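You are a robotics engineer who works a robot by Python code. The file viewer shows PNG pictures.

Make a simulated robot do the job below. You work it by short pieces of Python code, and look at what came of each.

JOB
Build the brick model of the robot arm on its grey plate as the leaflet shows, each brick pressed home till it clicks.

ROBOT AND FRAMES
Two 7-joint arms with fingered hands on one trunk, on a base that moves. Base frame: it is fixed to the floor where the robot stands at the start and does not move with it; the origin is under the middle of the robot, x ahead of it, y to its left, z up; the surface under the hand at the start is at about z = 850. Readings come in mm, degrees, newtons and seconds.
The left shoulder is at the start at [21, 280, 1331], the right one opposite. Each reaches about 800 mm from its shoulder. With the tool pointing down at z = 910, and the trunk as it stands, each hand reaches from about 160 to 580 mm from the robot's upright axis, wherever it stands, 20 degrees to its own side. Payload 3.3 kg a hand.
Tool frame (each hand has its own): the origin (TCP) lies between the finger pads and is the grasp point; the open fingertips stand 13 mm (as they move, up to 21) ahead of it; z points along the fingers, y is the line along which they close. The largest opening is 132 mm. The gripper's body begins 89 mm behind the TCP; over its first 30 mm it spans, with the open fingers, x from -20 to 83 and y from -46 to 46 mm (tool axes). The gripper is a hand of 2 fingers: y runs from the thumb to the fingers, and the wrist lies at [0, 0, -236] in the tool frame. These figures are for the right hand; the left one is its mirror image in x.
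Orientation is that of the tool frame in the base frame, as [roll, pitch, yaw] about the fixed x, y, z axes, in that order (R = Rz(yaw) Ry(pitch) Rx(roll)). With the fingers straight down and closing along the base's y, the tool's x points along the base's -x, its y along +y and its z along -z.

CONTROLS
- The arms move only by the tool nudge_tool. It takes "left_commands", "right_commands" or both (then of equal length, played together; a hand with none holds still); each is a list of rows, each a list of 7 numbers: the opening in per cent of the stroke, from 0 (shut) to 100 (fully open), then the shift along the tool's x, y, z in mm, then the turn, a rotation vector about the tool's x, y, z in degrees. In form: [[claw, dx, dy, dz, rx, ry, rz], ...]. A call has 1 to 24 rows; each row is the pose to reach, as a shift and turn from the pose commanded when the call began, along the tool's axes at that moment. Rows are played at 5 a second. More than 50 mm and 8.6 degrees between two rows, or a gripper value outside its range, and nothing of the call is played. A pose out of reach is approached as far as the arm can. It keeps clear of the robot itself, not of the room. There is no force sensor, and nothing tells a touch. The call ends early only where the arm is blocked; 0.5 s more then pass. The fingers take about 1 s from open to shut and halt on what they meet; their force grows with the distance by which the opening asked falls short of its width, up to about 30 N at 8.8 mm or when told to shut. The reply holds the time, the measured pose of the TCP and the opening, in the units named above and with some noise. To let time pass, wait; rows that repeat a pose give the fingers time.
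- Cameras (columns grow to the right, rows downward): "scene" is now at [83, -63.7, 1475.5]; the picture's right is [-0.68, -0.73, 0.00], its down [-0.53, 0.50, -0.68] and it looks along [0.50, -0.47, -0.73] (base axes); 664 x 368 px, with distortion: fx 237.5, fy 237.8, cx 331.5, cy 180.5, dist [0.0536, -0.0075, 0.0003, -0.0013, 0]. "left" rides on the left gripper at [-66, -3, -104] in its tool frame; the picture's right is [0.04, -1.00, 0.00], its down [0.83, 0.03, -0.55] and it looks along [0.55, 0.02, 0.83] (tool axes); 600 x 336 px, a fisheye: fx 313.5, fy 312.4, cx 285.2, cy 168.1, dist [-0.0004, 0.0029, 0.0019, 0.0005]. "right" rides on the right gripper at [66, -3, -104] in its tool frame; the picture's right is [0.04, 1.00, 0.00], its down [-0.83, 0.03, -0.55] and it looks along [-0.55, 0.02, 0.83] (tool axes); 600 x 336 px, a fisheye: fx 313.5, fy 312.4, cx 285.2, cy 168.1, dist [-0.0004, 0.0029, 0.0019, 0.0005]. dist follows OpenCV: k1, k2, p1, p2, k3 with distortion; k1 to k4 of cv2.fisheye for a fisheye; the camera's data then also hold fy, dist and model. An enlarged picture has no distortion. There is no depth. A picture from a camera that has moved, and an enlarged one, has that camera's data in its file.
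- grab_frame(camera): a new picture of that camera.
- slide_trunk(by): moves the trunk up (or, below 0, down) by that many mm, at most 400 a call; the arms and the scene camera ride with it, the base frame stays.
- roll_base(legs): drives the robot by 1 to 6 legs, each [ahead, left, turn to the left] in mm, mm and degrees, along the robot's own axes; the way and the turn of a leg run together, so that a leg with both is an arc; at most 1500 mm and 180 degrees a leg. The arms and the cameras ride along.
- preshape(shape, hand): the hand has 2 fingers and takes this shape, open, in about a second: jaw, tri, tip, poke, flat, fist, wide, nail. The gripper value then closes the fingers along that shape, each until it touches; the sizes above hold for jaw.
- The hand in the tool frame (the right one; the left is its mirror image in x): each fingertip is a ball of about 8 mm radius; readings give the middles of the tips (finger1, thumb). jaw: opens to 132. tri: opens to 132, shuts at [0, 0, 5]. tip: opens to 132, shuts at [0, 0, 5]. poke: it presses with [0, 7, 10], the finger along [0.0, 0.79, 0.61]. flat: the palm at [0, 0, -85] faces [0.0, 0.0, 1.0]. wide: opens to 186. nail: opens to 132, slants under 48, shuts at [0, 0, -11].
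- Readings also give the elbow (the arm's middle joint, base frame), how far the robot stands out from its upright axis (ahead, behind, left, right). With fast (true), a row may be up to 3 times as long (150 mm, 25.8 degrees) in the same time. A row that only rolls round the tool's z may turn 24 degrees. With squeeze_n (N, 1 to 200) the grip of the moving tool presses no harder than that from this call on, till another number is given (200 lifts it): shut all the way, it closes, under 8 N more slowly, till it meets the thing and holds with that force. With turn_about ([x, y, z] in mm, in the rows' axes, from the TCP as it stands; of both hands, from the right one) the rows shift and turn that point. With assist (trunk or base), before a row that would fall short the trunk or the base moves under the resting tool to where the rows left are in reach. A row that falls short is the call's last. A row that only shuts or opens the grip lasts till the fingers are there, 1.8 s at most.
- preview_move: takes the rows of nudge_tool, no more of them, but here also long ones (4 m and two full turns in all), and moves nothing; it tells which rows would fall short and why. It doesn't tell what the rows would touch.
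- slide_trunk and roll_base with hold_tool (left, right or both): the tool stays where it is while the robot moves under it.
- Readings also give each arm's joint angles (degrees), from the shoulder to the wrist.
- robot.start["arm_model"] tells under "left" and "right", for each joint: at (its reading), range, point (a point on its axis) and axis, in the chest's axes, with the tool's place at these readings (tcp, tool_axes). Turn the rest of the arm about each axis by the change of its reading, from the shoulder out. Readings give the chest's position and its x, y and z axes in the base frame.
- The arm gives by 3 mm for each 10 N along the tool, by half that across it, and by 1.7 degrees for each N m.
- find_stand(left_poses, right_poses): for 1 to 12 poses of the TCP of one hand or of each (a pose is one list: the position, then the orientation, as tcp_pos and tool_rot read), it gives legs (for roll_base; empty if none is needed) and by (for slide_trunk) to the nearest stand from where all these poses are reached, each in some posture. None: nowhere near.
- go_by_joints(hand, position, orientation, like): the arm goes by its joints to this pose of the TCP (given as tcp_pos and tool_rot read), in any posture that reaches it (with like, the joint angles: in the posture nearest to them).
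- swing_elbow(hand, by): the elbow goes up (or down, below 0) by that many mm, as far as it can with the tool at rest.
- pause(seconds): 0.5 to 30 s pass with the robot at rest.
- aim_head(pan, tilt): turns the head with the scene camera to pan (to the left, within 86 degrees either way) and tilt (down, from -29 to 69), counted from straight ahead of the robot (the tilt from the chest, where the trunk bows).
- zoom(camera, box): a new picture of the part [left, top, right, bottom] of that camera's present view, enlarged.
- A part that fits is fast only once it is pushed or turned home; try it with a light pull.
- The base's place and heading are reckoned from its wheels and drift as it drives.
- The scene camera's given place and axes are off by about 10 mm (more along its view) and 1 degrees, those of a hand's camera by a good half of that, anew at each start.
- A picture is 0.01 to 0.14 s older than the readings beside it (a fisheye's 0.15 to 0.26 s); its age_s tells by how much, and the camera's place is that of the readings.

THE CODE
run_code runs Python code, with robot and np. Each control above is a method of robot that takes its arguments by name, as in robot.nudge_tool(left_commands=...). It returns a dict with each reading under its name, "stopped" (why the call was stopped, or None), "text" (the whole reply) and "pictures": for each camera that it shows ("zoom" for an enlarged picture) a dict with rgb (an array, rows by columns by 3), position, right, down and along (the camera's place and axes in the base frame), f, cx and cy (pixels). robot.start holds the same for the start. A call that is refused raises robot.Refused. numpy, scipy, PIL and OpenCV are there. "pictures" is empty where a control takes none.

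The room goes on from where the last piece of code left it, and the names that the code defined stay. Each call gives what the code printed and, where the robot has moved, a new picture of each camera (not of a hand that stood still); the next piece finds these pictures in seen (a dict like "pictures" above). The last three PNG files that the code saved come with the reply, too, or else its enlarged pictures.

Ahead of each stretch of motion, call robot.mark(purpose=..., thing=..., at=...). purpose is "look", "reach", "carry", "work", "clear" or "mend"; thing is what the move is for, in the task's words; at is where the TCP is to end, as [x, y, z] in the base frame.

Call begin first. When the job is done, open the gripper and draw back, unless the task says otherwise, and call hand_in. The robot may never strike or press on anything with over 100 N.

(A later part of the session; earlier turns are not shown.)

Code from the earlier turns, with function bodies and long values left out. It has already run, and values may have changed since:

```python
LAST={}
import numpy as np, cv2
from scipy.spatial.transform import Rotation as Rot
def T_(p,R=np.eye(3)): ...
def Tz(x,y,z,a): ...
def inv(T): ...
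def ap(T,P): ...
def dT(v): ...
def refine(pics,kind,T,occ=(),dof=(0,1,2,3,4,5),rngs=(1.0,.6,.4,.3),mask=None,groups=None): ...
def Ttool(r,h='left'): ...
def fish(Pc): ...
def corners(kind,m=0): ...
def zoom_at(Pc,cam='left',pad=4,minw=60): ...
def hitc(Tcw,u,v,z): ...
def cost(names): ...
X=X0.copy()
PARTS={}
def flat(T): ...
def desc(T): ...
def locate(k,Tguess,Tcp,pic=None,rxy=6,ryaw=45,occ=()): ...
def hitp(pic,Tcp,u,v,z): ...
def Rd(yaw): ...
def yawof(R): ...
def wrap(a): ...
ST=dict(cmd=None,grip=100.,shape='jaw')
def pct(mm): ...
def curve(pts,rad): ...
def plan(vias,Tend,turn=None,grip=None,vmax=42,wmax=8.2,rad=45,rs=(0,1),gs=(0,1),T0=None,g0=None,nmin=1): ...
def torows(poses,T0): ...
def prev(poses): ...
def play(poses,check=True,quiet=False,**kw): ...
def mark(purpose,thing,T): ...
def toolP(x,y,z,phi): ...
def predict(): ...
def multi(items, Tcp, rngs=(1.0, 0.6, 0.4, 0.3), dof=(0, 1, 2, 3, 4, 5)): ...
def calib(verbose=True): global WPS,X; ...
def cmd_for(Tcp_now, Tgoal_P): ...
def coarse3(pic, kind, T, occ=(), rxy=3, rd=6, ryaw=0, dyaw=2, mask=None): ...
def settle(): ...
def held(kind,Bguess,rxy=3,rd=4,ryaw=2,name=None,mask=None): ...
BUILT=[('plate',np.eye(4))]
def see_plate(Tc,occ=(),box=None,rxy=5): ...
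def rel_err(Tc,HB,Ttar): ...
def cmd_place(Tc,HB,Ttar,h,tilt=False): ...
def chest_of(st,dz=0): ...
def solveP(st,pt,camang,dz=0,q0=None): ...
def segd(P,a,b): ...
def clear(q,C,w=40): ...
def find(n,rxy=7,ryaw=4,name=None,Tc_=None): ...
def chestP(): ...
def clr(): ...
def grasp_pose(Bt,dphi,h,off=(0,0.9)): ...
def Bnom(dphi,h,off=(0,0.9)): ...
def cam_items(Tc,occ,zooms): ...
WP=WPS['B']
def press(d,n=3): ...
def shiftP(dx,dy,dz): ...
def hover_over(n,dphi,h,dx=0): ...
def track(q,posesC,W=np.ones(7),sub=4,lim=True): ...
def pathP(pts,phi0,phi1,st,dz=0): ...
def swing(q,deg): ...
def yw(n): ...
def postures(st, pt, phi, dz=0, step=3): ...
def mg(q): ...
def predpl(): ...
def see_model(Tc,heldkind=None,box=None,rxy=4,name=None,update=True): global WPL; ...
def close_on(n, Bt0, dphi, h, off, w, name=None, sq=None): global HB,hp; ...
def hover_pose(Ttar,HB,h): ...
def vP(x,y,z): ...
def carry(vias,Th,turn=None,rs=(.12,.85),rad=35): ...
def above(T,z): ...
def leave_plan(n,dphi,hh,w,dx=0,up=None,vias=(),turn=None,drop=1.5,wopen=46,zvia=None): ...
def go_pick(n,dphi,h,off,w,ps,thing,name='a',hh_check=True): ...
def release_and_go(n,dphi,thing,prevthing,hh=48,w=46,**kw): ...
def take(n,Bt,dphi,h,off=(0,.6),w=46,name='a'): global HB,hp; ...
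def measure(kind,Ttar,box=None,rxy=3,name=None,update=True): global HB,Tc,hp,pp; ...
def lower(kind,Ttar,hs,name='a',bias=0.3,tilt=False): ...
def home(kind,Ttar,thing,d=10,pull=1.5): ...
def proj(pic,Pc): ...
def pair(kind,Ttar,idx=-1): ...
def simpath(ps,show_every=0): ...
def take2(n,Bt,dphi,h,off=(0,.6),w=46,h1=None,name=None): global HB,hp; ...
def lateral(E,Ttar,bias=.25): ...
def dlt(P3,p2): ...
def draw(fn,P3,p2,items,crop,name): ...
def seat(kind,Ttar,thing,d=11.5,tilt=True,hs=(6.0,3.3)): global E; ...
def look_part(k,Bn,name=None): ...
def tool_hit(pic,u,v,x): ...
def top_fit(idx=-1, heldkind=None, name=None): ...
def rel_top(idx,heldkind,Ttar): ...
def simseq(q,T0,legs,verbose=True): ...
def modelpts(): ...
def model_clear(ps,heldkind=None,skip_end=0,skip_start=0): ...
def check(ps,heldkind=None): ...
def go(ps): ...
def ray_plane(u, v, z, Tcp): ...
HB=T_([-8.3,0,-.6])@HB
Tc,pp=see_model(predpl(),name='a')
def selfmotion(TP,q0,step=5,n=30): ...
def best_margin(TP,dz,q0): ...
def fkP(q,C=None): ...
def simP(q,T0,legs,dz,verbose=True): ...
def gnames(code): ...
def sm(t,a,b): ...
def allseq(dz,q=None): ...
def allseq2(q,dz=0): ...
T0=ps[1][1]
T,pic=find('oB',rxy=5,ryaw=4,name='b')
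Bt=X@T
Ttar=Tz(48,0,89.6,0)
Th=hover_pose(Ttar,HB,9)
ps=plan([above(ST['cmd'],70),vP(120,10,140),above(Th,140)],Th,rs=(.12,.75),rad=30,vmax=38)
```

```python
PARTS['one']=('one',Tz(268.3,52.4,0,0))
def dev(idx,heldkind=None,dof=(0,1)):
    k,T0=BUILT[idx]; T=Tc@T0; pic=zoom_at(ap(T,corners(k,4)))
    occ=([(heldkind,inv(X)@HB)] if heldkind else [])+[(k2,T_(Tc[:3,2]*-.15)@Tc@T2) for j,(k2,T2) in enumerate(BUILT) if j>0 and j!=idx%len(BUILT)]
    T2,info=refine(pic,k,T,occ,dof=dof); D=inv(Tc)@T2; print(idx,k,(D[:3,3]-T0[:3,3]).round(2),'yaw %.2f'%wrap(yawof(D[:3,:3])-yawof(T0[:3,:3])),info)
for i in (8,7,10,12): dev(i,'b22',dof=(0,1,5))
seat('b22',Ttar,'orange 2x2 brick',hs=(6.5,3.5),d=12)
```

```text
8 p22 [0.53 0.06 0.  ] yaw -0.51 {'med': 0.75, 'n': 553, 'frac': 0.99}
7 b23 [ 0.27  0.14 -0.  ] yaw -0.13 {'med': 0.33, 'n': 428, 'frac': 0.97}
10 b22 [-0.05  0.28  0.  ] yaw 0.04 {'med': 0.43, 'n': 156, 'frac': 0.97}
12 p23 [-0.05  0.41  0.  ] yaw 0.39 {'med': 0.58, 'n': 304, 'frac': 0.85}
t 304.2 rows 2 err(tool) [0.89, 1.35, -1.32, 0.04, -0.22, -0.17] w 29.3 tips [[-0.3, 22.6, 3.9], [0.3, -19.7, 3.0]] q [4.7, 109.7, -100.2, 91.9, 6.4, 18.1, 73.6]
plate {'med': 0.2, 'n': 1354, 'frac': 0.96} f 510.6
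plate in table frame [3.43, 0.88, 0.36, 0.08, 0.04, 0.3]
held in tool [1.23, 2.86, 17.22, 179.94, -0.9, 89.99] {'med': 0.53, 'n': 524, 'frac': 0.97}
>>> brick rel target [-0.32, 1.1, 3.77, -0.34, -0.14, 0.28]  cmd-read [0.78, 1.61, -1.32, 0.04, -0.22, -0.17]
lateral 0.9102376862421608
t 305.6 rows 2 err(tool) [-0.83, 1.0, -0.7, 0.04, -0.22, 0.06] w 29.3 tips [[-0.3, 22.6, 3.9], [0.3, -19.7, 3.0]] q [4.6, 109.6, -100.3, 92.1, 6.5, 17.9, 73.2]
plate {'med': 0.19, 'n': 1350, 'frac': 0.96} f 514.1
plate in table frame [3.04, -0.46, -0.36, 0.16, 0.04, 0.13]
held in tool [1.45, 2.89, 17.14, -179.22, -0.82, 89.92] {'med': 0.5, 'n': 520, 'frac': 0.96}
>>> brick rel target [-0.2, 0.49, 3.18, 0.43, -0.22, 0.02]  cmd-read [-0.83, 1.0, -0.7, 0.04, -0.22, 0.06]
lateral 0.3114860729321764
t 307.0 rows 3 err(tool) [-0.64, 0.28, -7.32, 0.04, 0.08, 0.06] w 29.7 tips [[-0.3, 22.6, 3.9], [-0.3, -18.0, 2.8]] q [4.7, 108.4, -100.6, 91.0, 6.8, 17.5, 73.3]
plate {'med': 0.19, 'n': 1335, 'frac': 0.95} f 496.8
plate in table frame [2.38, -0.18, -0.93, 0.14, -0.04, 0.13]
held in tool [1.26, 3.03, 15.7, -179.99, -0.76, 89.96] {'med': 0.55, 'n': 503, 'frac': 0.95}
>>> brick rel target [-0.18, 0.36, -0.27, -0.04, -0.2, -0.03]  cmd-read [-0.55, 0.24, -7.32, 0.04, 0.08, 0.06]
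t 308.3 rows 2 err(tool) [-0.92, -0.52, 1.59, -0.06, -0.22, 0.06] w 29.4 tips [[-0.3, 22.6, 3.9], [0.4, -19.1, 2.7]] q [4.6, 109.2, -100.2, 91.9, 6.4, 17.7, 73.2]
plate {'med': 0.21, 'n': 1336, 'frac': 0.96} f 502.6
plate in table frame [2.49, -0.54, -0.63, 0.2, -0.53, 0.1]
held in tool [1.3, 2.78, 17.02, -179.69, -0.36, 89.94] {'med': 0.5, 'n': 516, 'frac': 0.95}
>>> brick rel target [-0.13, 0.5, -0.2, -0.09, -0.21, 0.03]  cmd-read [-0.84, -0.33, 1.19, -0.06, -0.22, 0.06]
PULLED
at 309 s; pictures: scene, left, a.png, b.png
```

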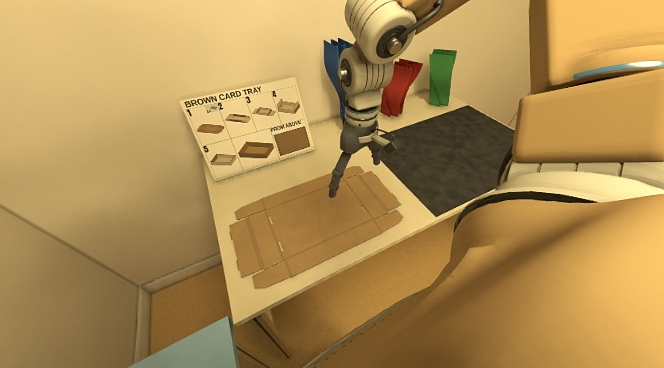

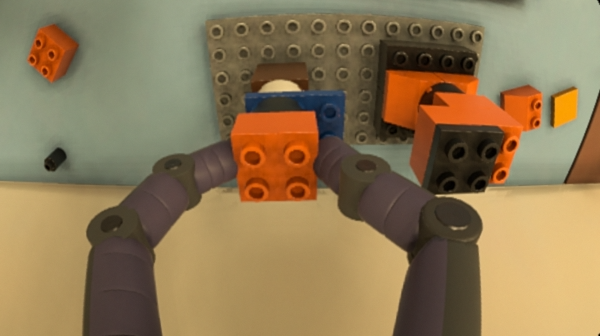

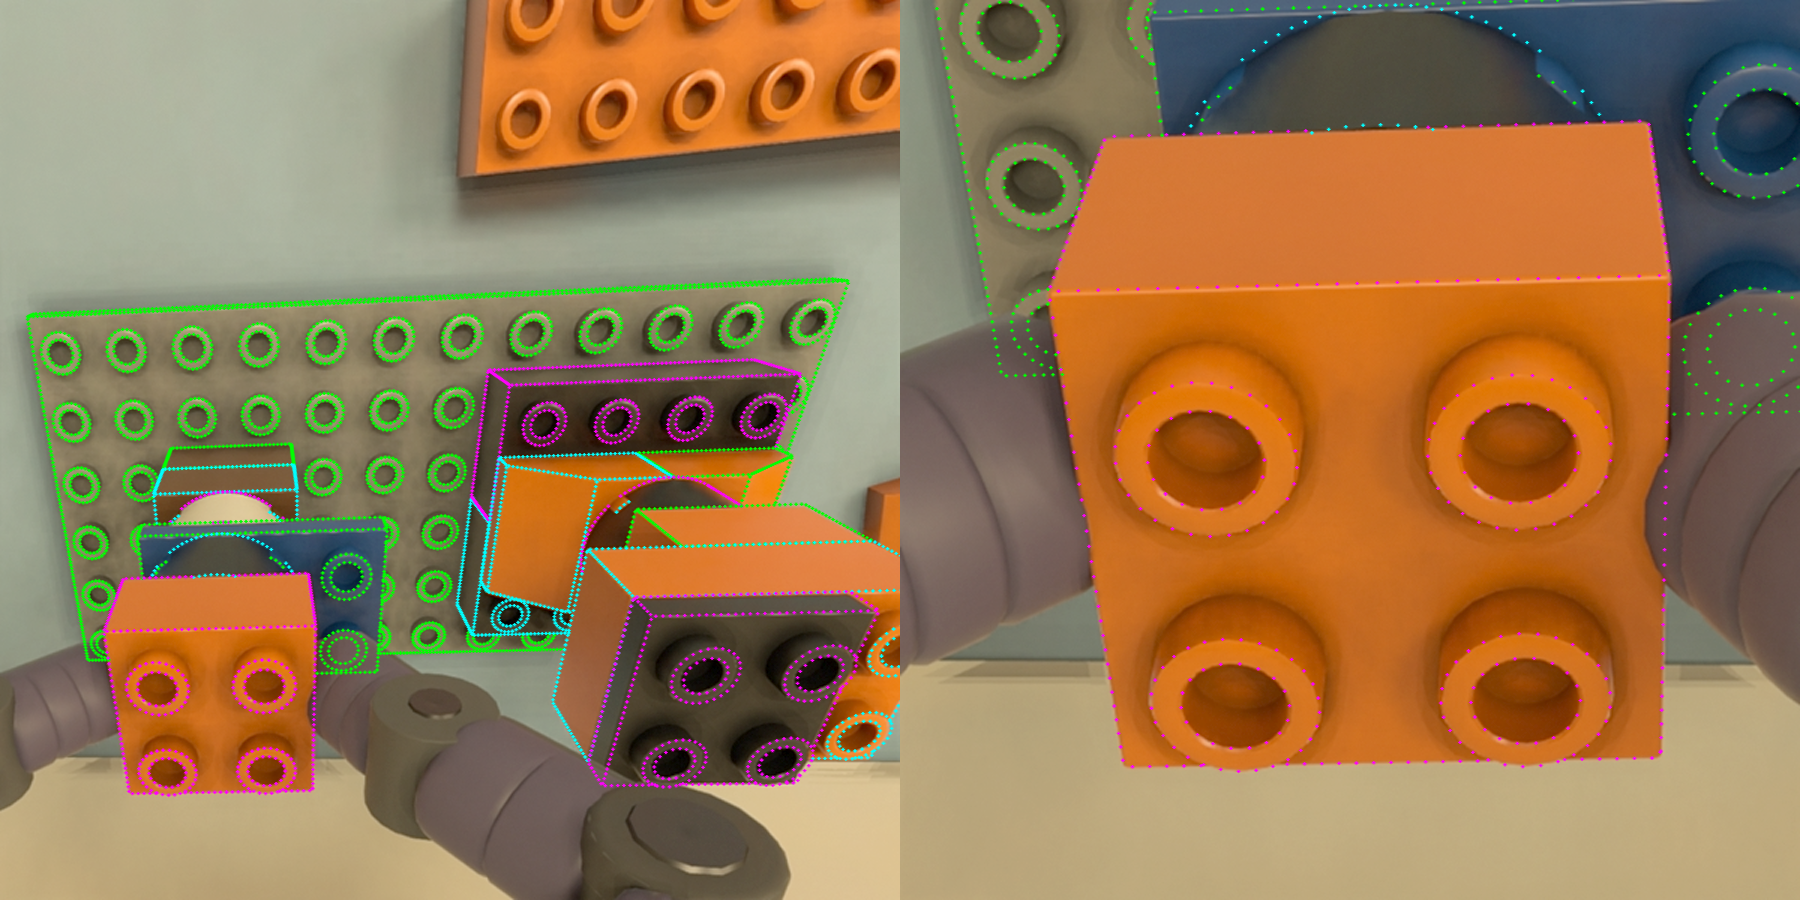

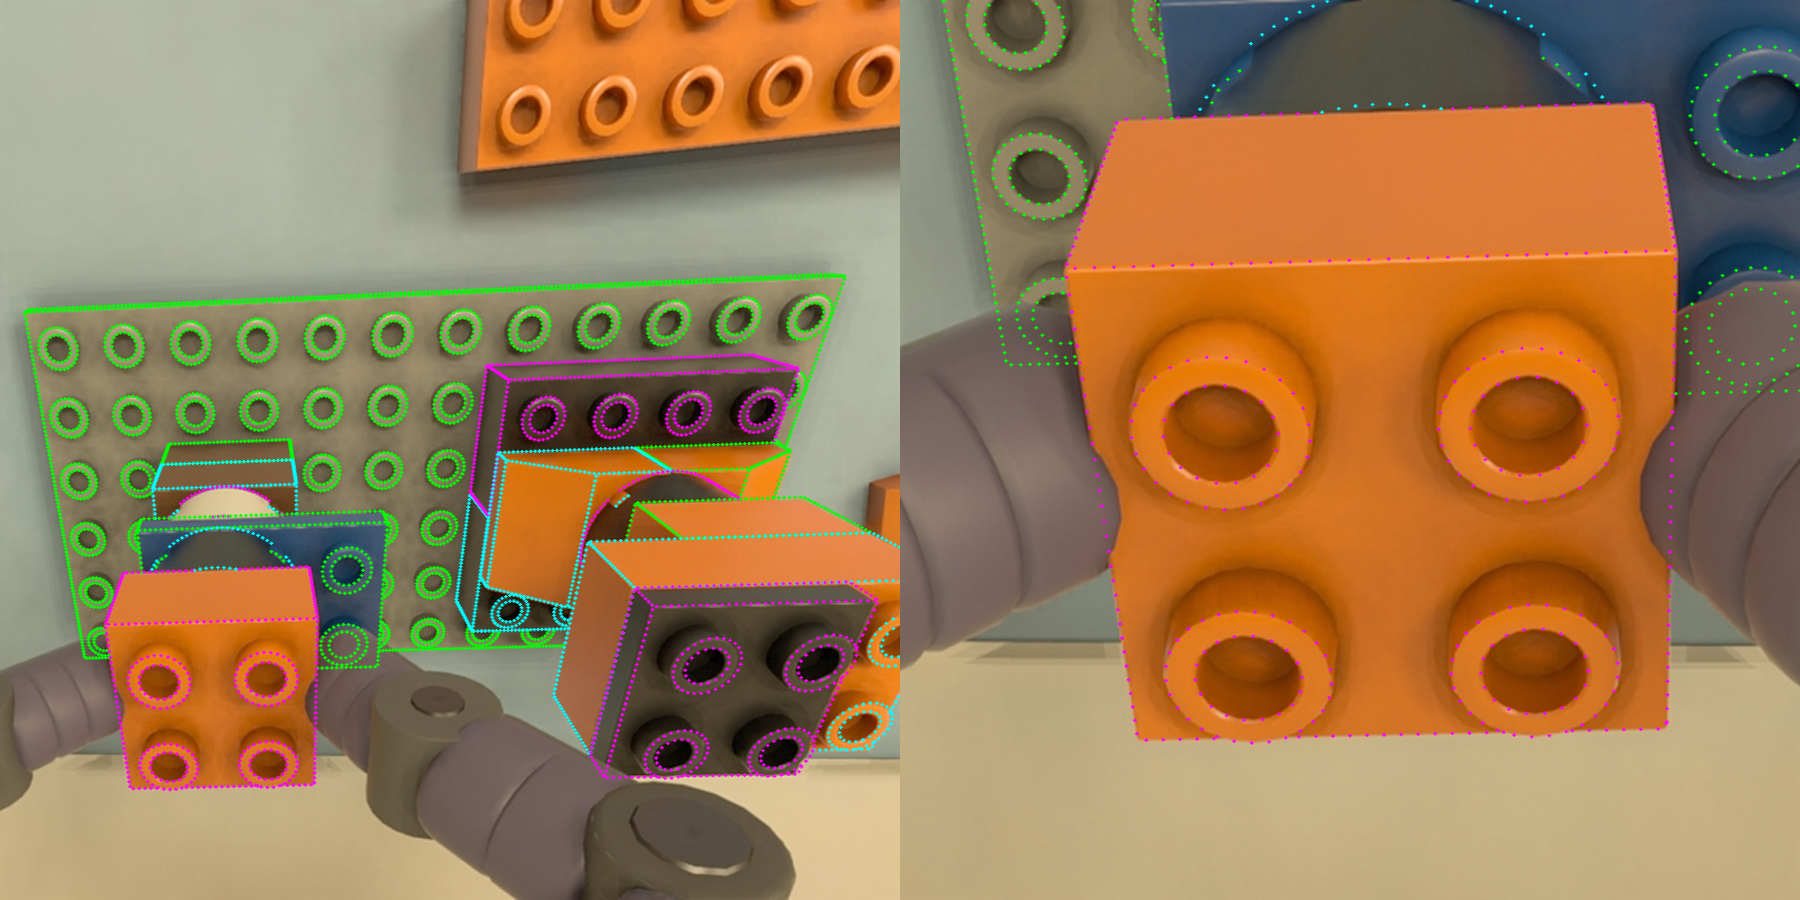

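```python
BUILT.append(('b22',Ttar.copy()))
from scipy.optimize import least_squares
def tool_pt(u,v,x0):
    f=lambda p:(fish(ap(inv(X),np.array([[x0,p[0],p[1]]])))[0]-[u,v]); return least_squares(f,[0,-20]).x.round(1)
for nm,(u,v),x0 in (('distal f',(157,167),-9),('distal t',(395,165),-9),('mid f',(97,229),-10.5),('mid t',(471,218),-10.5),('tip f',(207,158),0),('tip t',(357,155),0)): print(nm,tool_pt(u,v,x0))
Tc,pp=see_model(predpl(),'b22',update=False)
T2,pic=find('o28',rxy=5,ryaw=3); print('o28 in plate frame',desc(inv(Tc)@T2))
for n in ('s4','tile','oA'):
    T3,pic=find(n,rxy=6,ryaw=4); print(n,'in plate frame',desc(inv(Tc)@T3))
```

```text
distal f [ 45.3 -13.4]
distal t [-38.1 -16.5]
mid f [ 52.6 -47.6]
mid t [-52.6 -46.3]
tip f [32.2  6.3]
tip t [-29.5   5.2]
plate {'med': 0.2, 'n': 1332, 'frac': 0.96} f 502.6
plate in table frame [2.49, -0.55, -0.63, 0.19, -0.53, 0.1]
o28 [-66.06, -90.5, -1.53, -0.0, 0.0, 2.83] moved [-2.2  1.5 -1.5] {'med': 0.26, 'n': 1810, 'frac': 0.99}
o28 in plate frame [-68.72, -89.82, 0.03, -0.16, 0.54, 2.73]
s4 [-144.2, 12.8, -3.49, 0.0, 0.0, 17.42] moved [-1.7  3.  -3.5] {'med': 0.22, 'n': 423, 'frac': 0.86}
s4 in plate frame [-146.68, 13.6, -1.55, -0.02, 0.56, 17.32]
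tile [-207.63, 9.19, -4.57, -0.0, 0.0, 22.35] moved [-3.7  3.9 -4.6] {'med': 0.28, 'n': 297, 'frac': 1.0}
tile in plate frame [-210.13, 10.11, -2.04, 0.03, 0.56, 22.25]
oA [229.49, -46.82, -1.9, 0.0, 0.0, -46.17] moved [ 0.5 -0.  -1.9] {'med': 0.29, 'n': 598, 'frac': 0.99}
oA in plate frame [226.89, -46.69, -3.21, -0.51, 0.23, -46.28]
at 309 s; pictures: 834_zoom.png, 835_zoom.png, 836_zoom.png
```

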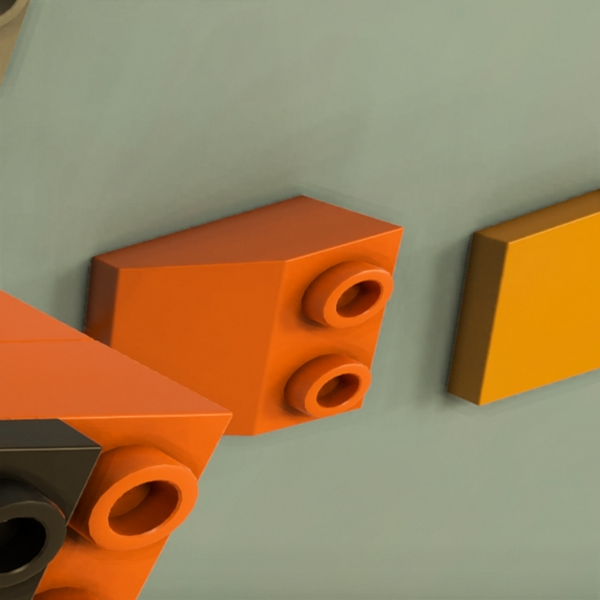

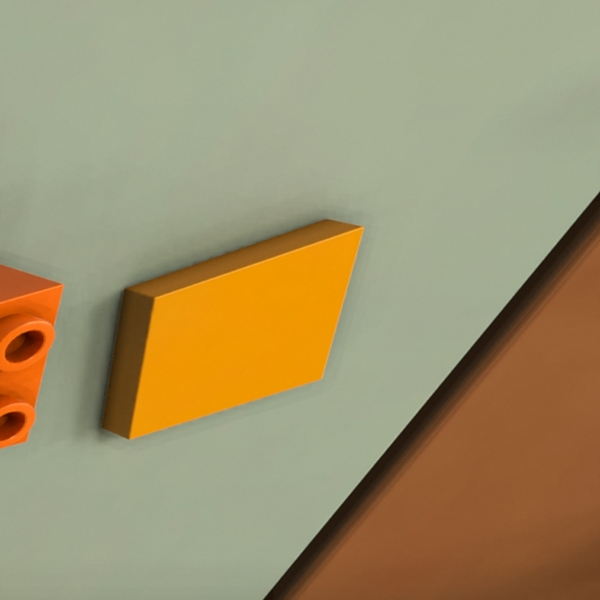

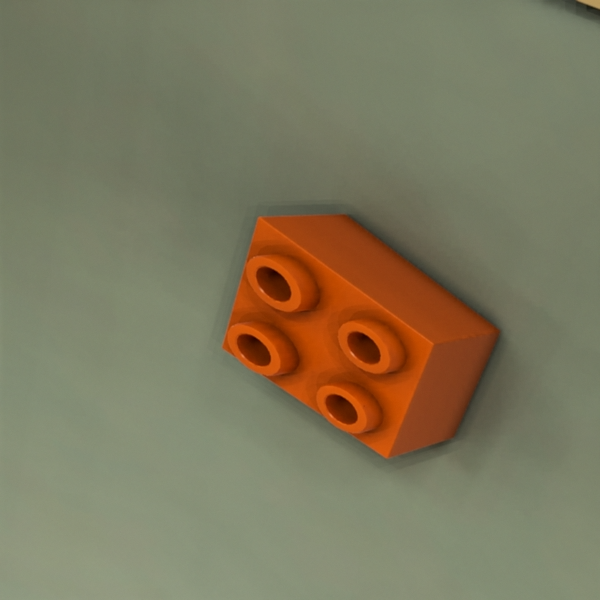

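```python
PARTS['o28']=('b28',Tz(-65.3,-92,0,2.8))
T0=shiftP(0,0,-1); Th=T_(WP[:3,:3]@np.array([0,-3,0]))@hover_over('o28',0,48,dx=8)
ps=[(0,T0),(pct(46),T0)]+plan([above(T0,142),vP(25,-100,140),vP(-45,-112,85)],Th,T0=T0,g0=pct(46),grip=pct(44),rs=(.12,.9),rad=30); check(ps+plan([],hover_over('o28',0,18,dx=8),T0=Th,g0=pct(44),vmax=16))
```

```text
rows 19 end q [-5, 85, -126, 83, 41, 0, -8] maxerr 0.0 | leaflet f1 67 |  wall wrist 51 | every row is in reach
model clearance: f1b -7, f1b 1, f1b 1, f1b 6, f1b 15, f2b 24, f2b 32, f2b 43, f2b 50, f2 49, f2 40, f2 33, f2 27, f2 19, f2 13, f2 10, f2 9, f2 8, f2b 5
at 309 s; pictures: scene
```

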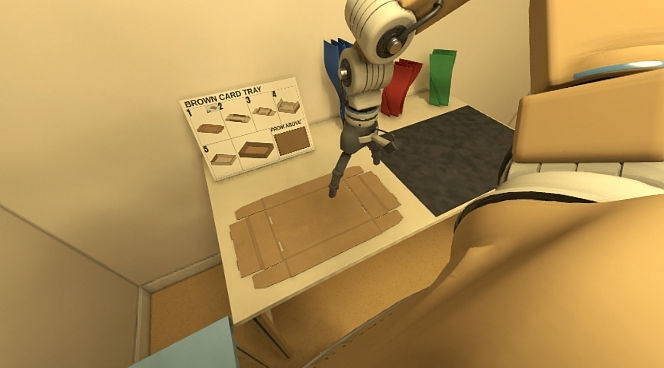

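```python
mark('clear','orange 2x2 brick',ps[4][1]); play(ps[:2],check=False,quiet=True)
mark('reach','orange 2x8 brick',hover_over('o28',0,18,dx=8)); play(ps[2:]); settle(); clr()
T,pic=find('o28',rxy=5,ryaw=3,name='b'); Bt=X@T; print('in tool',desc(Bt))
```

```text
t 313.1 rows 14 err(tool) [1.74, -0.15, 0.62, 0.1, -0.1, 0.13] w 43.2 tips [[-0.3, 29.9, 5.3], [-0.1, -31.0, 4.9]] q [-5.0, 90.0, -126.9, 88.5, 42.1, 0.9, -11.7]
leaflet wrist 144, wall f2 130 elbow [ 76. -94. 503.]
o28 [-65.23, -90.81, -0.76, 0.0, 0.0, 2.77] moved [ 0.1  1.2 -0.8] {'med': 0.28, 'n': 1297, 'frac': 1.0}
in tool [-8.99, -2.78, 48.56, 179.8, 0.1, -0.01]
at 314 s; pictures: scene, left, b.png
```

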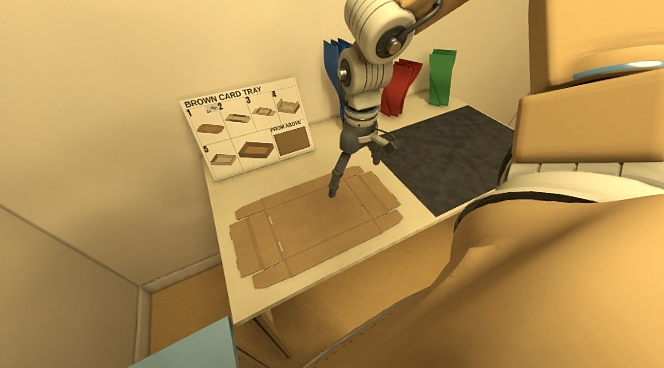

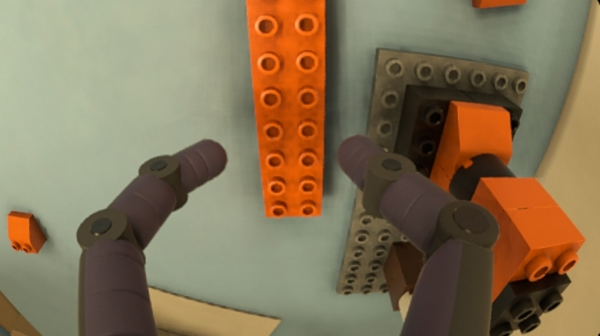

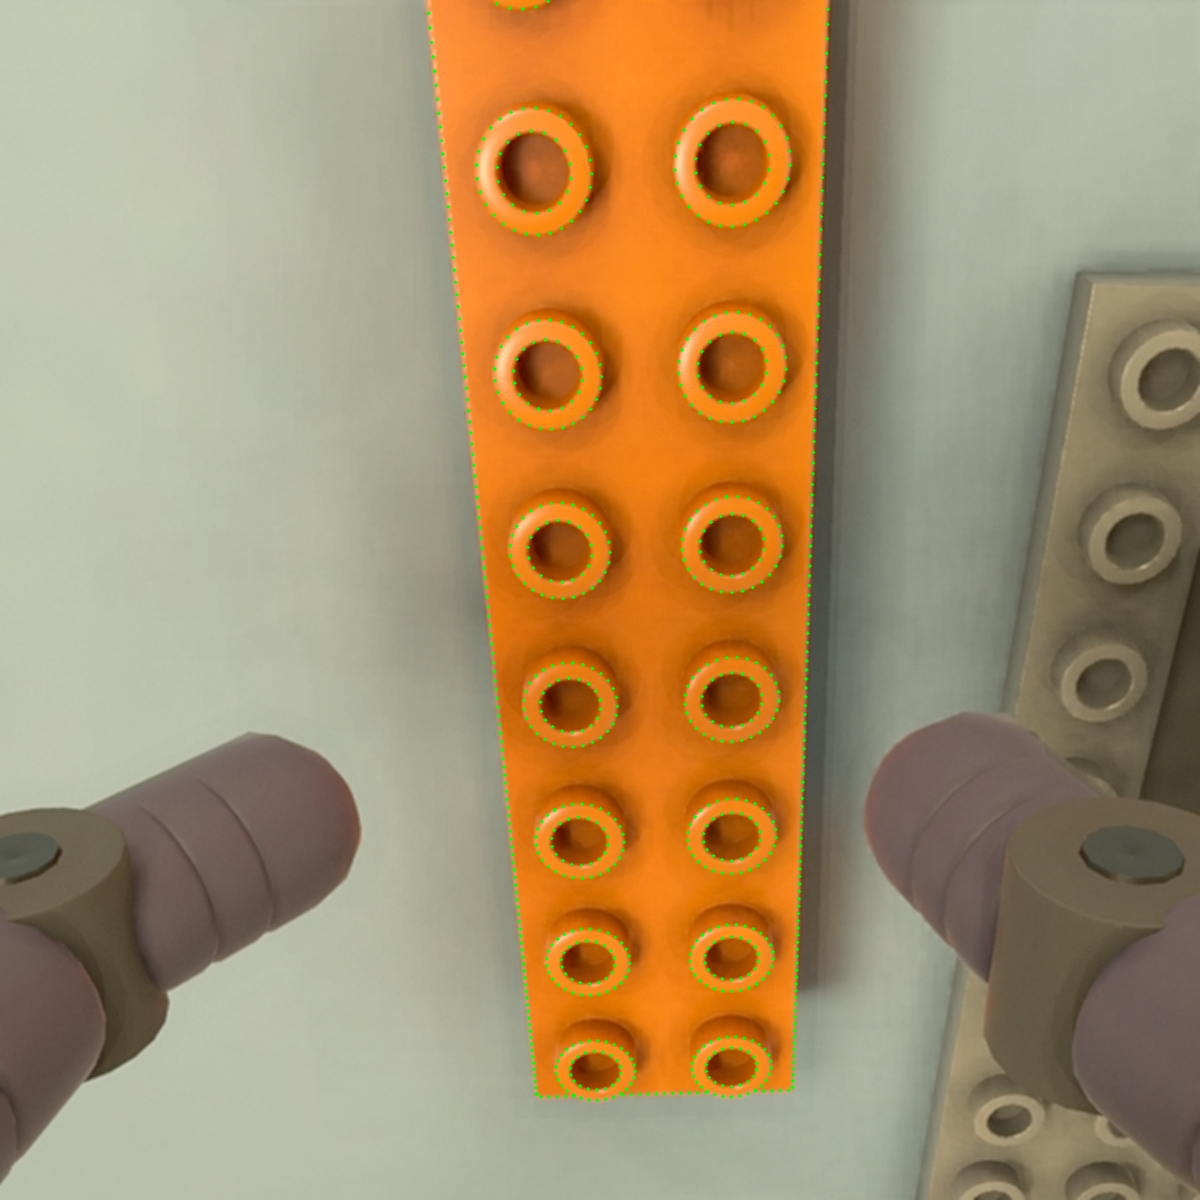

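```python
take('o28',Bt,0,18.5,off=(-8,-1.2),name='a'); assert 22<LAST['left_grip_width']<32
PARTS.pop('o28'); Ttar=Tz(0,0,108.8,0); Th=hover_pose(Ttar,HB,10); print(desc(inv(WP)@Th))
ps=plan([vP(-55,-104,60),vP(5,-90,158),above(Th,158)],Th,rs=(.2,.75),rad=28,vmax=36); check(ps,'b28')
```

```text
t 315.9 rows 5 err(tool) [1.47, -0.23, -0.04, 0.1, -0.1, 0.04] w 26.0 tips [[-0.1, 22.9, 4.7], [-0.1, -19.0, 4.6]] q [-5.8, 84.1, -126.3, 81.7, 41.9, 0.1, -7.7]
held in tool [-8.35, 2.0, 16.9, -179.19, 0.54, 0.98] {'med': 0.28, 'n': 1322, 'frac': 1.0}
width 26.0
[10.7, 1.98, 135.7, 180.0, 0.0, 1.11]
rows 9 end q [-5, 112, -102, 91, 18, 20, -13] maxerr 0.0 | leaflet hand 93 |  wall f2 35 | every row is in reach
model clearance: f2 13, f2 19, f2 19, f2 35, f2b 47, f2b 36, held 26, held 16, held 4
at 316 s; pictures: scene, left, a.png
```

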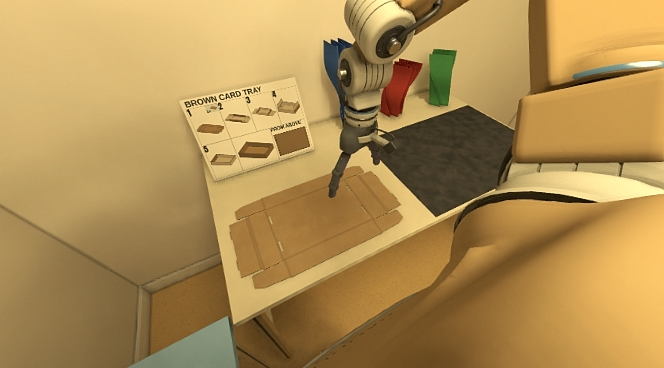

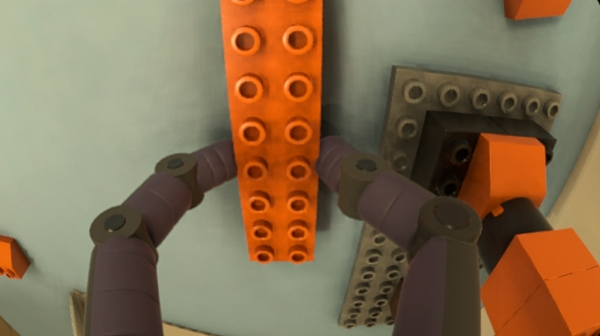

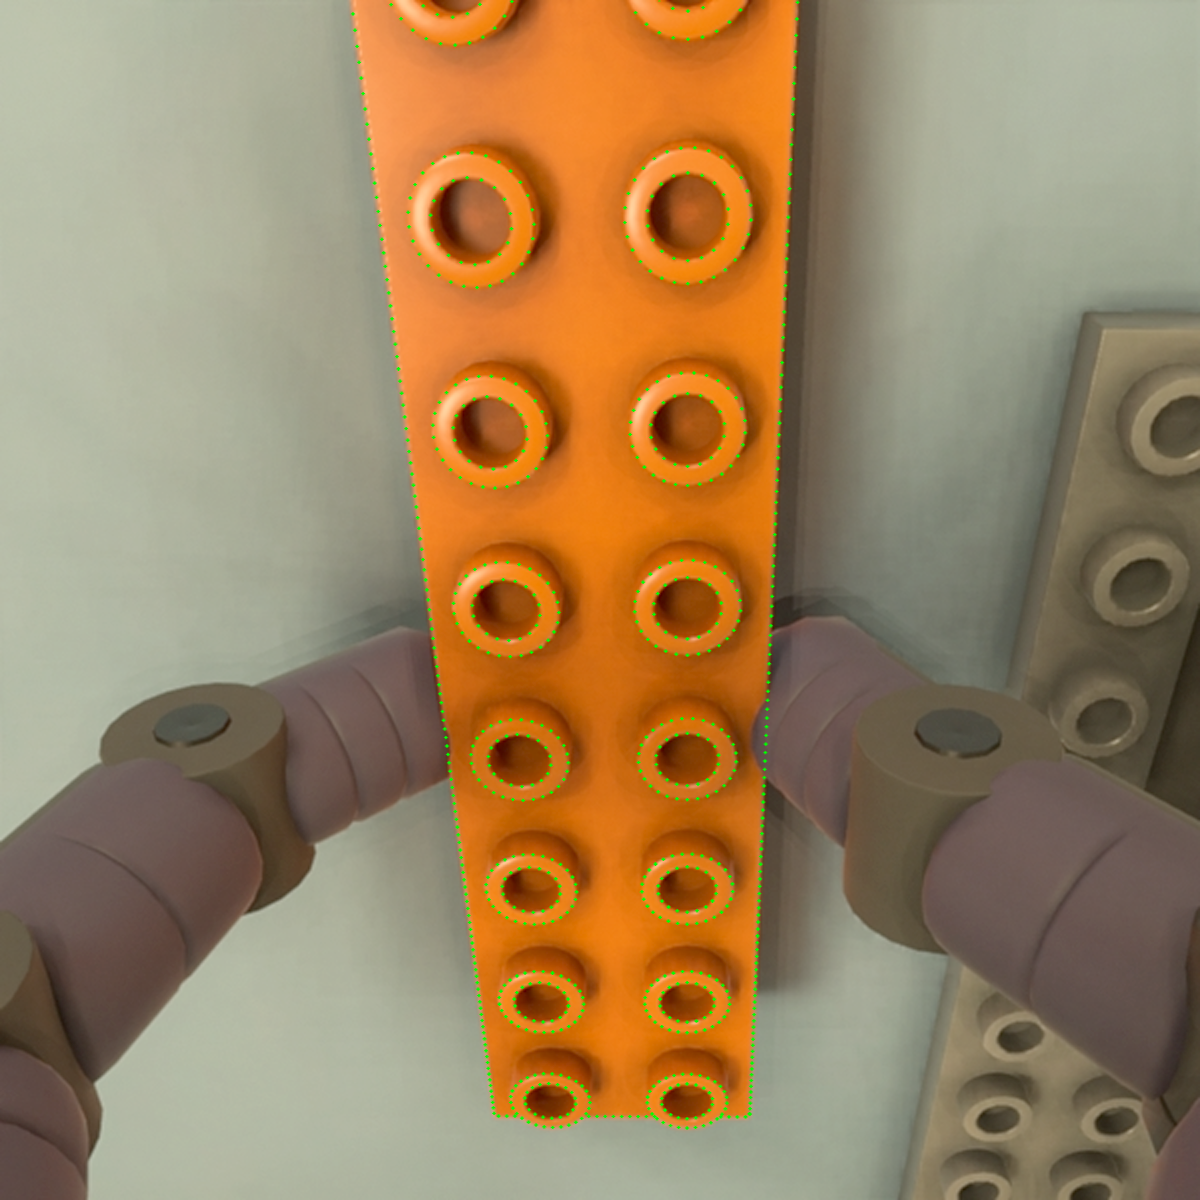

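```python
WPL=WP@Tz(1.5,0,0,0.15)
Th=hover_pose(Ttar,HB,14)
ps=plan([vP(-55,-104,60),vP(5,-90,160),above(Th,160)],Th,rs=(.2,.75),rad=28,vmax=36)
mark('carry','orange 2x8 brick',hover_pose(Ttar,HB,3)); go(ps)
E=measure('b28',Ttar,name='a',rxy=5)
```

```text
t 318.7 rows 9 err(tool) [2.35, 0.44, -0.38, -0.3, 0.1, -0.44] w 26.4 tips [[-0.1, 22.9, 4.7], [-0.1, -19.0, 4.6]] q [-9.2, 111.7, -102.7, 90.3, 22.8, 21.4, -10.4]
leaflet hand 141, wall f2 34 elbow [106. -96. 603.]
plate {'med': 0.17, 'n': 465, 'frac': 0.83} f 972.4
plate in table frame [2.54, -2.78, 0.43, -0.01, 0.21, 0.04]
held in tool [-8.35, 2.03, 17.1, -179.22, 0.85, 0.96] {'med': 0.29, 'n': 1327, 'frac': 1.0}
>>> brick rel target [0.63, 1.83, 14.25, 0.49, -1.17, 0.57]  cmd-read [2.05, 0.77, -0.88, -0.3, 0.1, -0.44]
at 319 s; pictures: scene, left, a.png
```

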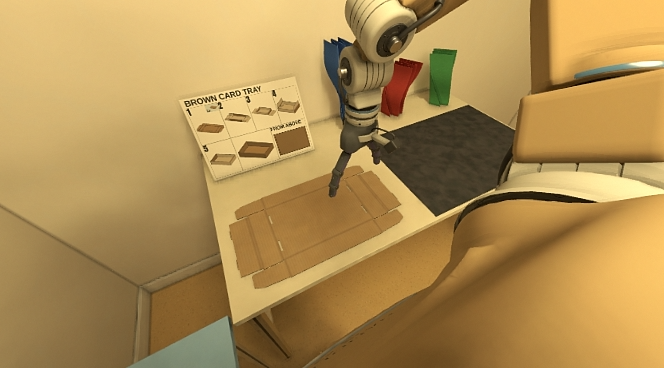

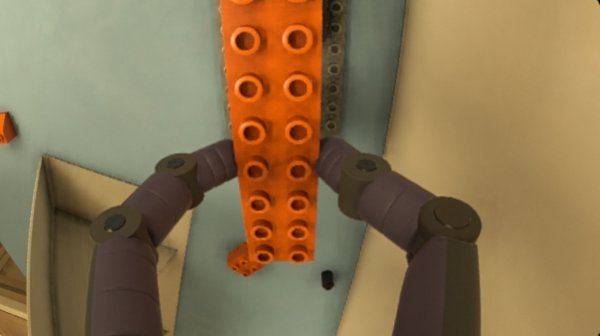

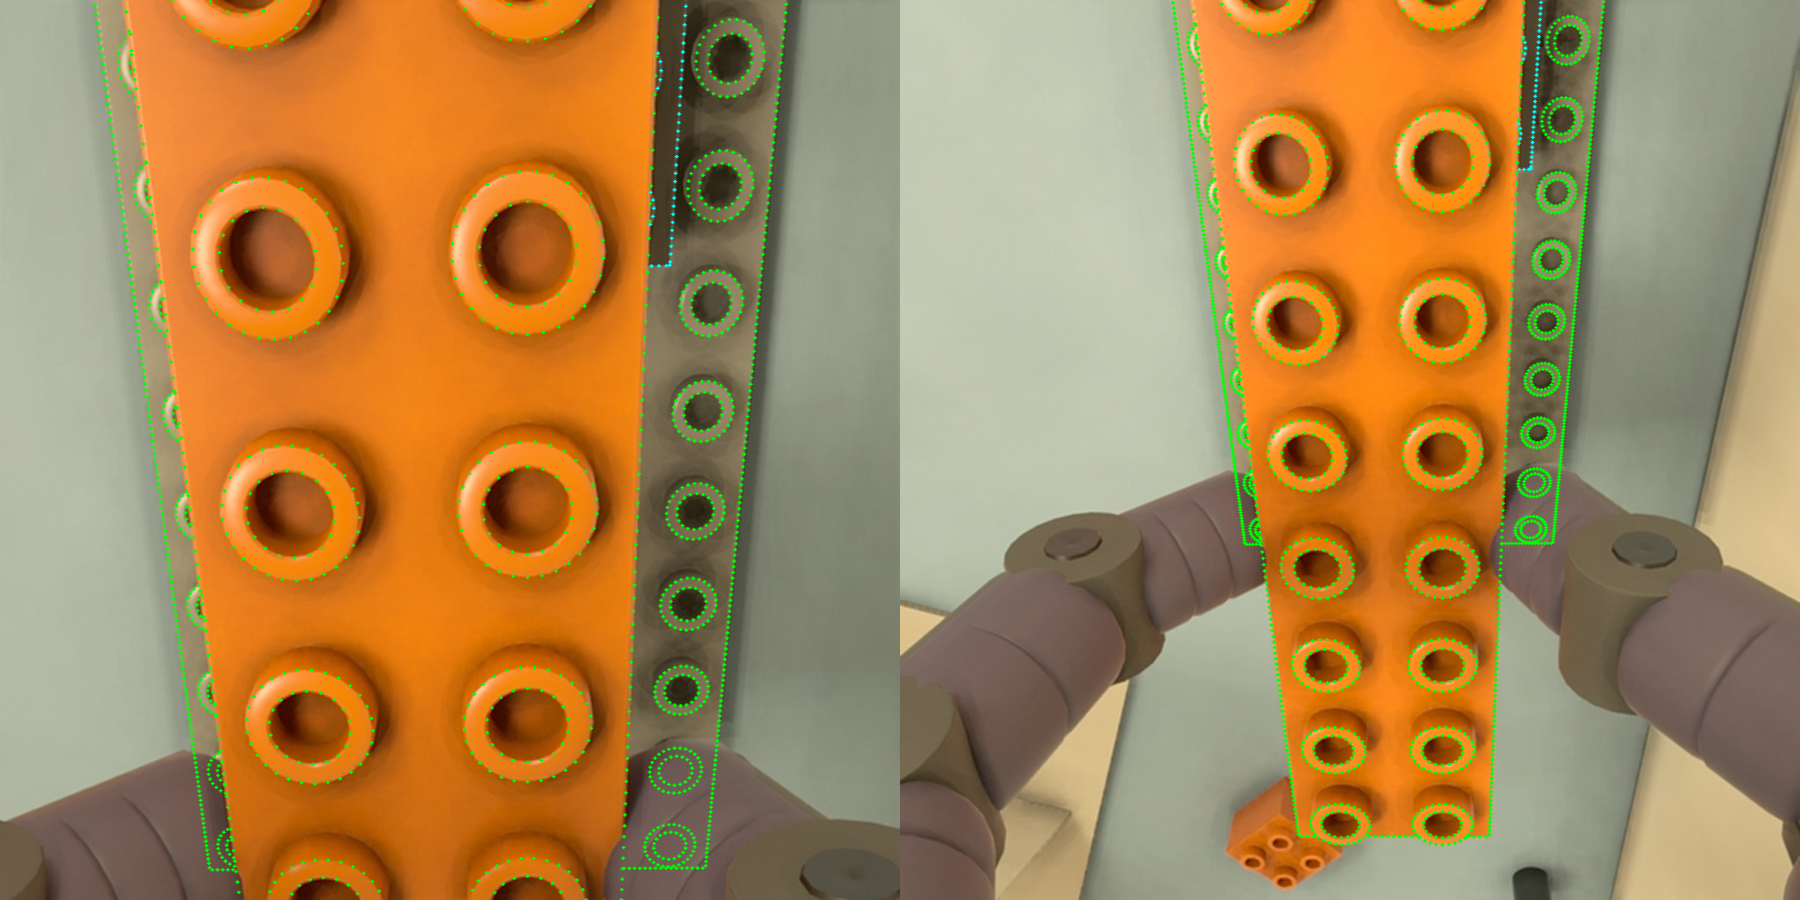

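```python
E=lower('b28',Ttar,[9,5.2],bias=.3,name='a',tilt=True); print('lateral',lateral(E,Ttar))
def ends(E): 
    for x in (-32,48): print('  at x=%d'%x,(ap(E,np.array([x,0,0.]))-[x,0,0]).round(2))
ends(E)
```

```text
t 320.2 rows 2 err(tool) [1.72, 0.31, -0.16, 0.19, 0.08, 0.08] w 26.4 tips [[-0.1, 22.9, 4.7], [-0.1, -19.0, 4.6]] q [-10.4, 110.8, -100.3, 90.7, 20.3, 19.8, -11.7]
plate {'med': 0.19, 'n': 498, 'frac': 0.82} f 910.5
plate in table frame [1.82, -1.96, 0.29, 0.11, 0.35, -0.03]
held in tool [-8.35, 2.03, 17.09, -179.22, 0.85, 0.94] {'med': 0.31, 'n': 1325, 'frac': 1.0}
>>> brick rel target [0.62, 0.09, 4.89, 0.35, -0.11, -0.44]  cmd-read [1.94, 0.33, -0.46, 0.19, 0.08, 0.08]
lateral 0.38063073451383916
  at x=-32 [0.62 0.33 4.83]
  at x=48 [ 0.62 -0.28  4.97]
at 321 s; pictures: scene, left, a.png
```

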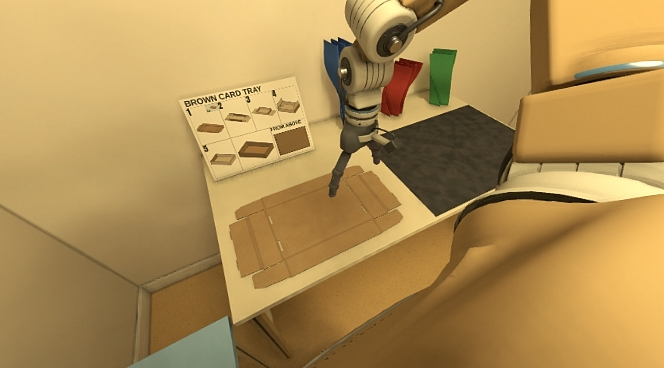

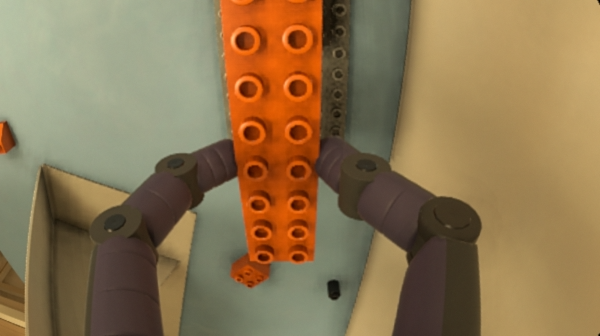

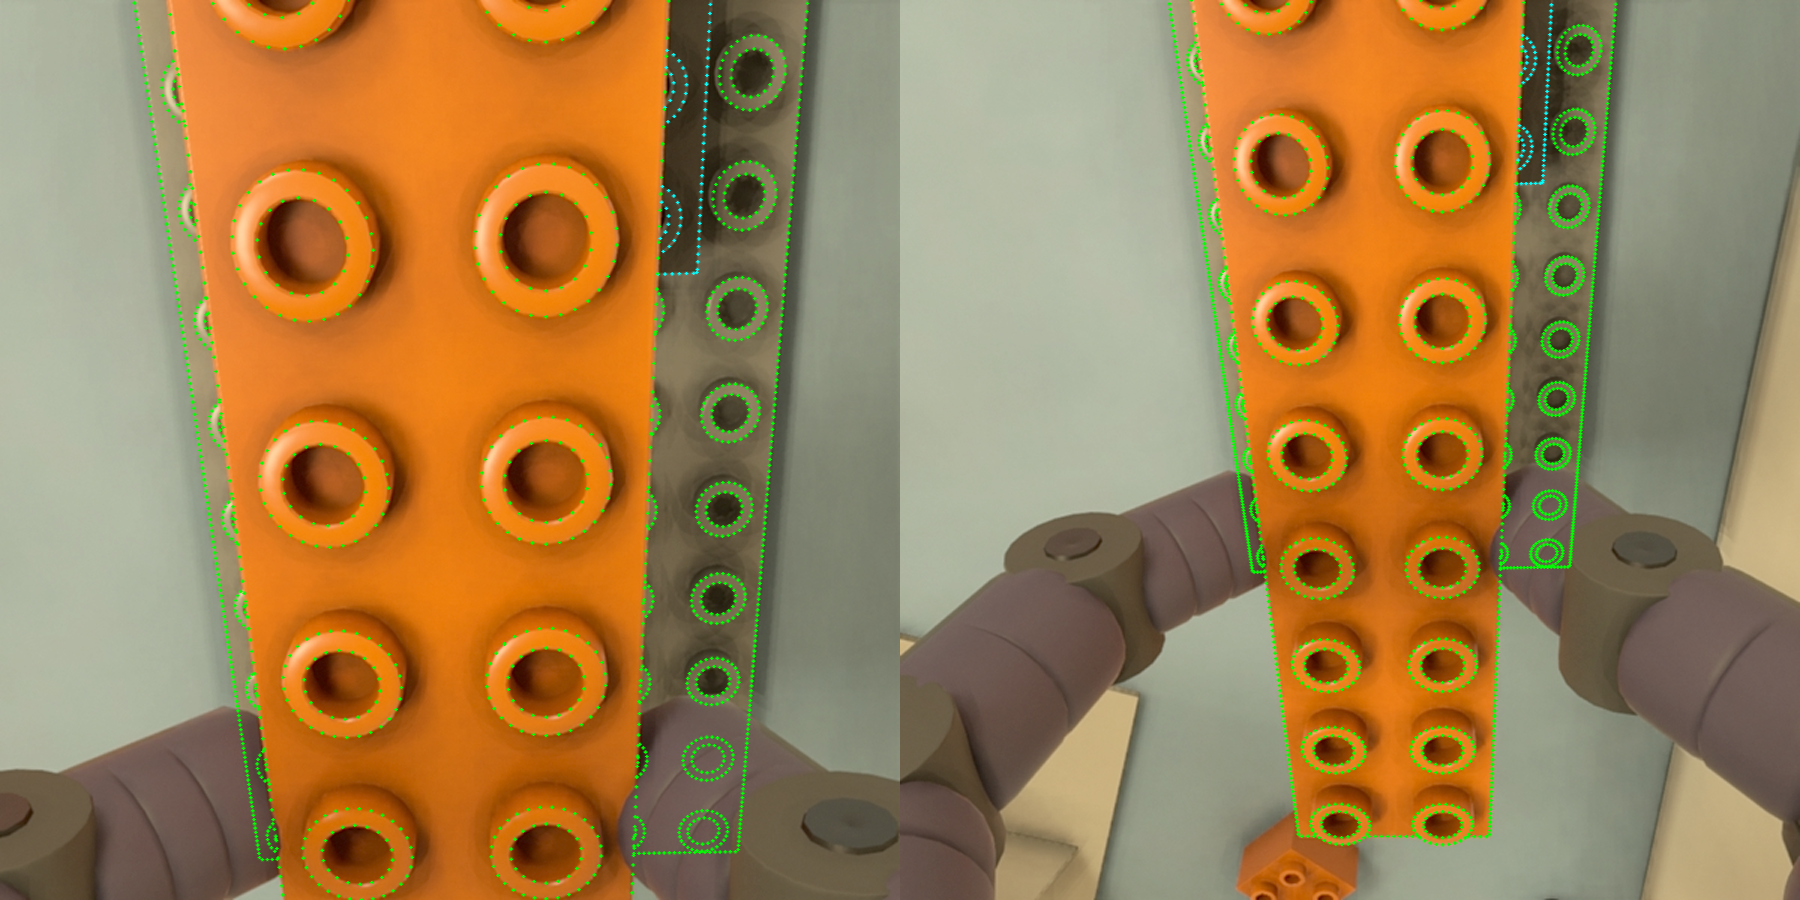

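```python
def avg_tool(n=5):
    Ts=[Ttool(robot.grab_frame(camera='left')) for i in range(n)]
    return T_(np.mean([T[:3,3] for T in Ts],0),Rot.from_matrix([T[:3,:3] for T in Ts]).mean().as_matrix()),Ts
def measure_lv(kind,Ttar,name=None,tilt0=(0.07,0.09)):
    global Tc,E
    E=measure(kind,Ttar,name=name)
    Ta,Ts=avg_tool(); W=inv(WP)@Ta@X@Tc; print('   free tilt',desc(W)[3:5],'readings',[desc(inv(Ta)@T)[3:5] for T in Ts[:3]])
    Wl=T_(W[:3,3],Rot.from_euler('xyz',[tilt0[0],tilt0[1],yawof(W[:3,:3])],degrees=True).as_matrix()); T=inv(Ta@X)@WP@Wl
    occ=[(kind,inv(X)@HB)]+[(k,T@T2) for k,T2 in BUILT[1:]]
    T,info=refine(pp,'plate',T,occ,dof=(0,1,2,5)); Tc=T; E=rel_err(Tc,HB,Ttar); print('>>> level fit',desc(E),info); return E
E=measure_lv('b28',Ttar); ends(E)
```

```text
plate {'med': 0.19, 'n': 498, 'frac': 0.82} f 914.8
plate in table frame [1.79, -1.97, 0.24, 0.16, 0.31, -0.03]
held in tool [-8.35, 2.03, 17.09, -179.23, 0.85, 0.94] {'med': 0.3, 'n': 1327, 'frac': 1.0}
>>> brick rel target [0.72, 0.2, 4.93, 0.29, -0.07, -0.43]  cmd-read [1.94, 0.33, -0.46, 0.19, 0.08, 0.08]
Traceback (most recent call last):
  File "code166", line 11, in <module>
    E=measure_lv('b28',Ttar); ends(E)
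  File "code166", line 7, in measure_lv
    Ta,Ts=avg_tool(); W=inv(WP)@Ta@X@Tc; print('   free tilt',desc(W)[3:5],'readings',[desc(inv(Ta)@T)[3:5] for T in Ts[:3]])
          ~~~~~~~~^^
  File "code166", line 2, in avg_tool
    Ts=[Ttool(robot.grab_frame(camera='left')) for i in range(n)]
        ~~~~~^^^^^^^^^^^^^^^^^^^^^^^^^^^^^^^^^
  File "code22", line 151, in Ttool
    def Ttool(r,h='left'): return T_(r[h+'_tcp_pos'],Rot.from_euler('xyz',r[h+'_tool_rot'],degrees=True).as_matrix())
                                     ~^^^^^^^^^^^^^^
KeyError: 'left_tcp_pos'
at 321 s; pictures: 862_zoom.png, 863_zoom.png
```

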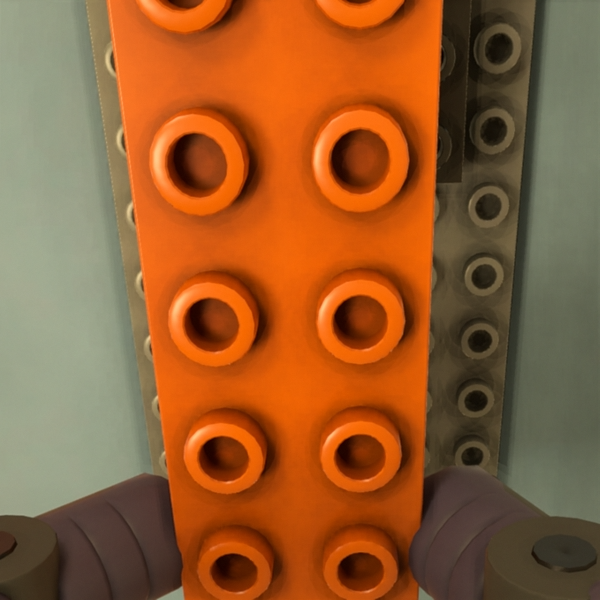

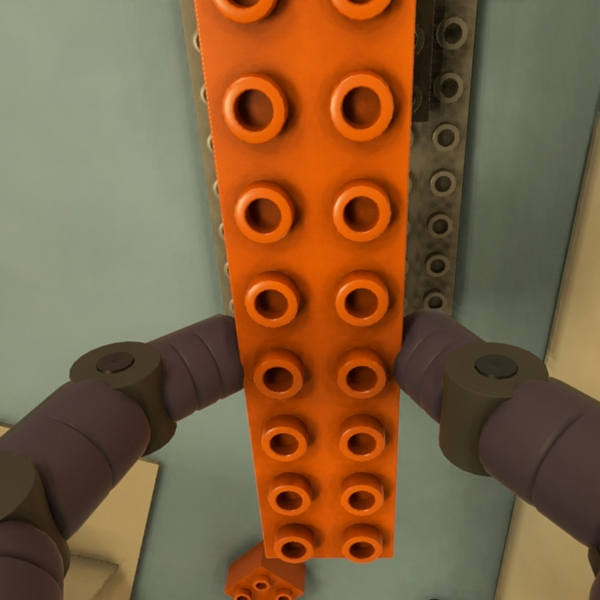

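```python
def level_fit(kind,Ttar,tilt0=(0.07,0.09)):
    global Tc,E
    Ta=Ttool(LAST); W=inv(WP)@Ta@X@Tc
    Wl=T_(W[:3,3],Rot.from_euler('xyz',[tilt0[0],tilt0[1],yawof(W[:3,:3])],degrees=True).as_matrix()); T=inv(Ta@X)@WP@Wl
    occ=[(kind,inv(X)@HB)]+[(k,T@T2) for k,T2 in BUILT[1:]]
    T,info=refine(pp,'plate',T,occ,dof=(0,1,2,5)); Tc=T; E=rel_err(Tc,HB,Ttar); print('>>> level fit',desc(E),info); return E
E=level_fit('b28',Ttar); ends(E)
```

```text
>>> level fit [1.13, 0.01, 4.98, 0.38, 0.16, -0.41] {'med': 0.21, 'n': 499, 'frac': 0.82}
  at x=-32 [1.13 0.24 5.07]
  at x=48 [ 1.13 -0.34  4.85]
at 321 s; pictures: none, as the robot has not moved
```

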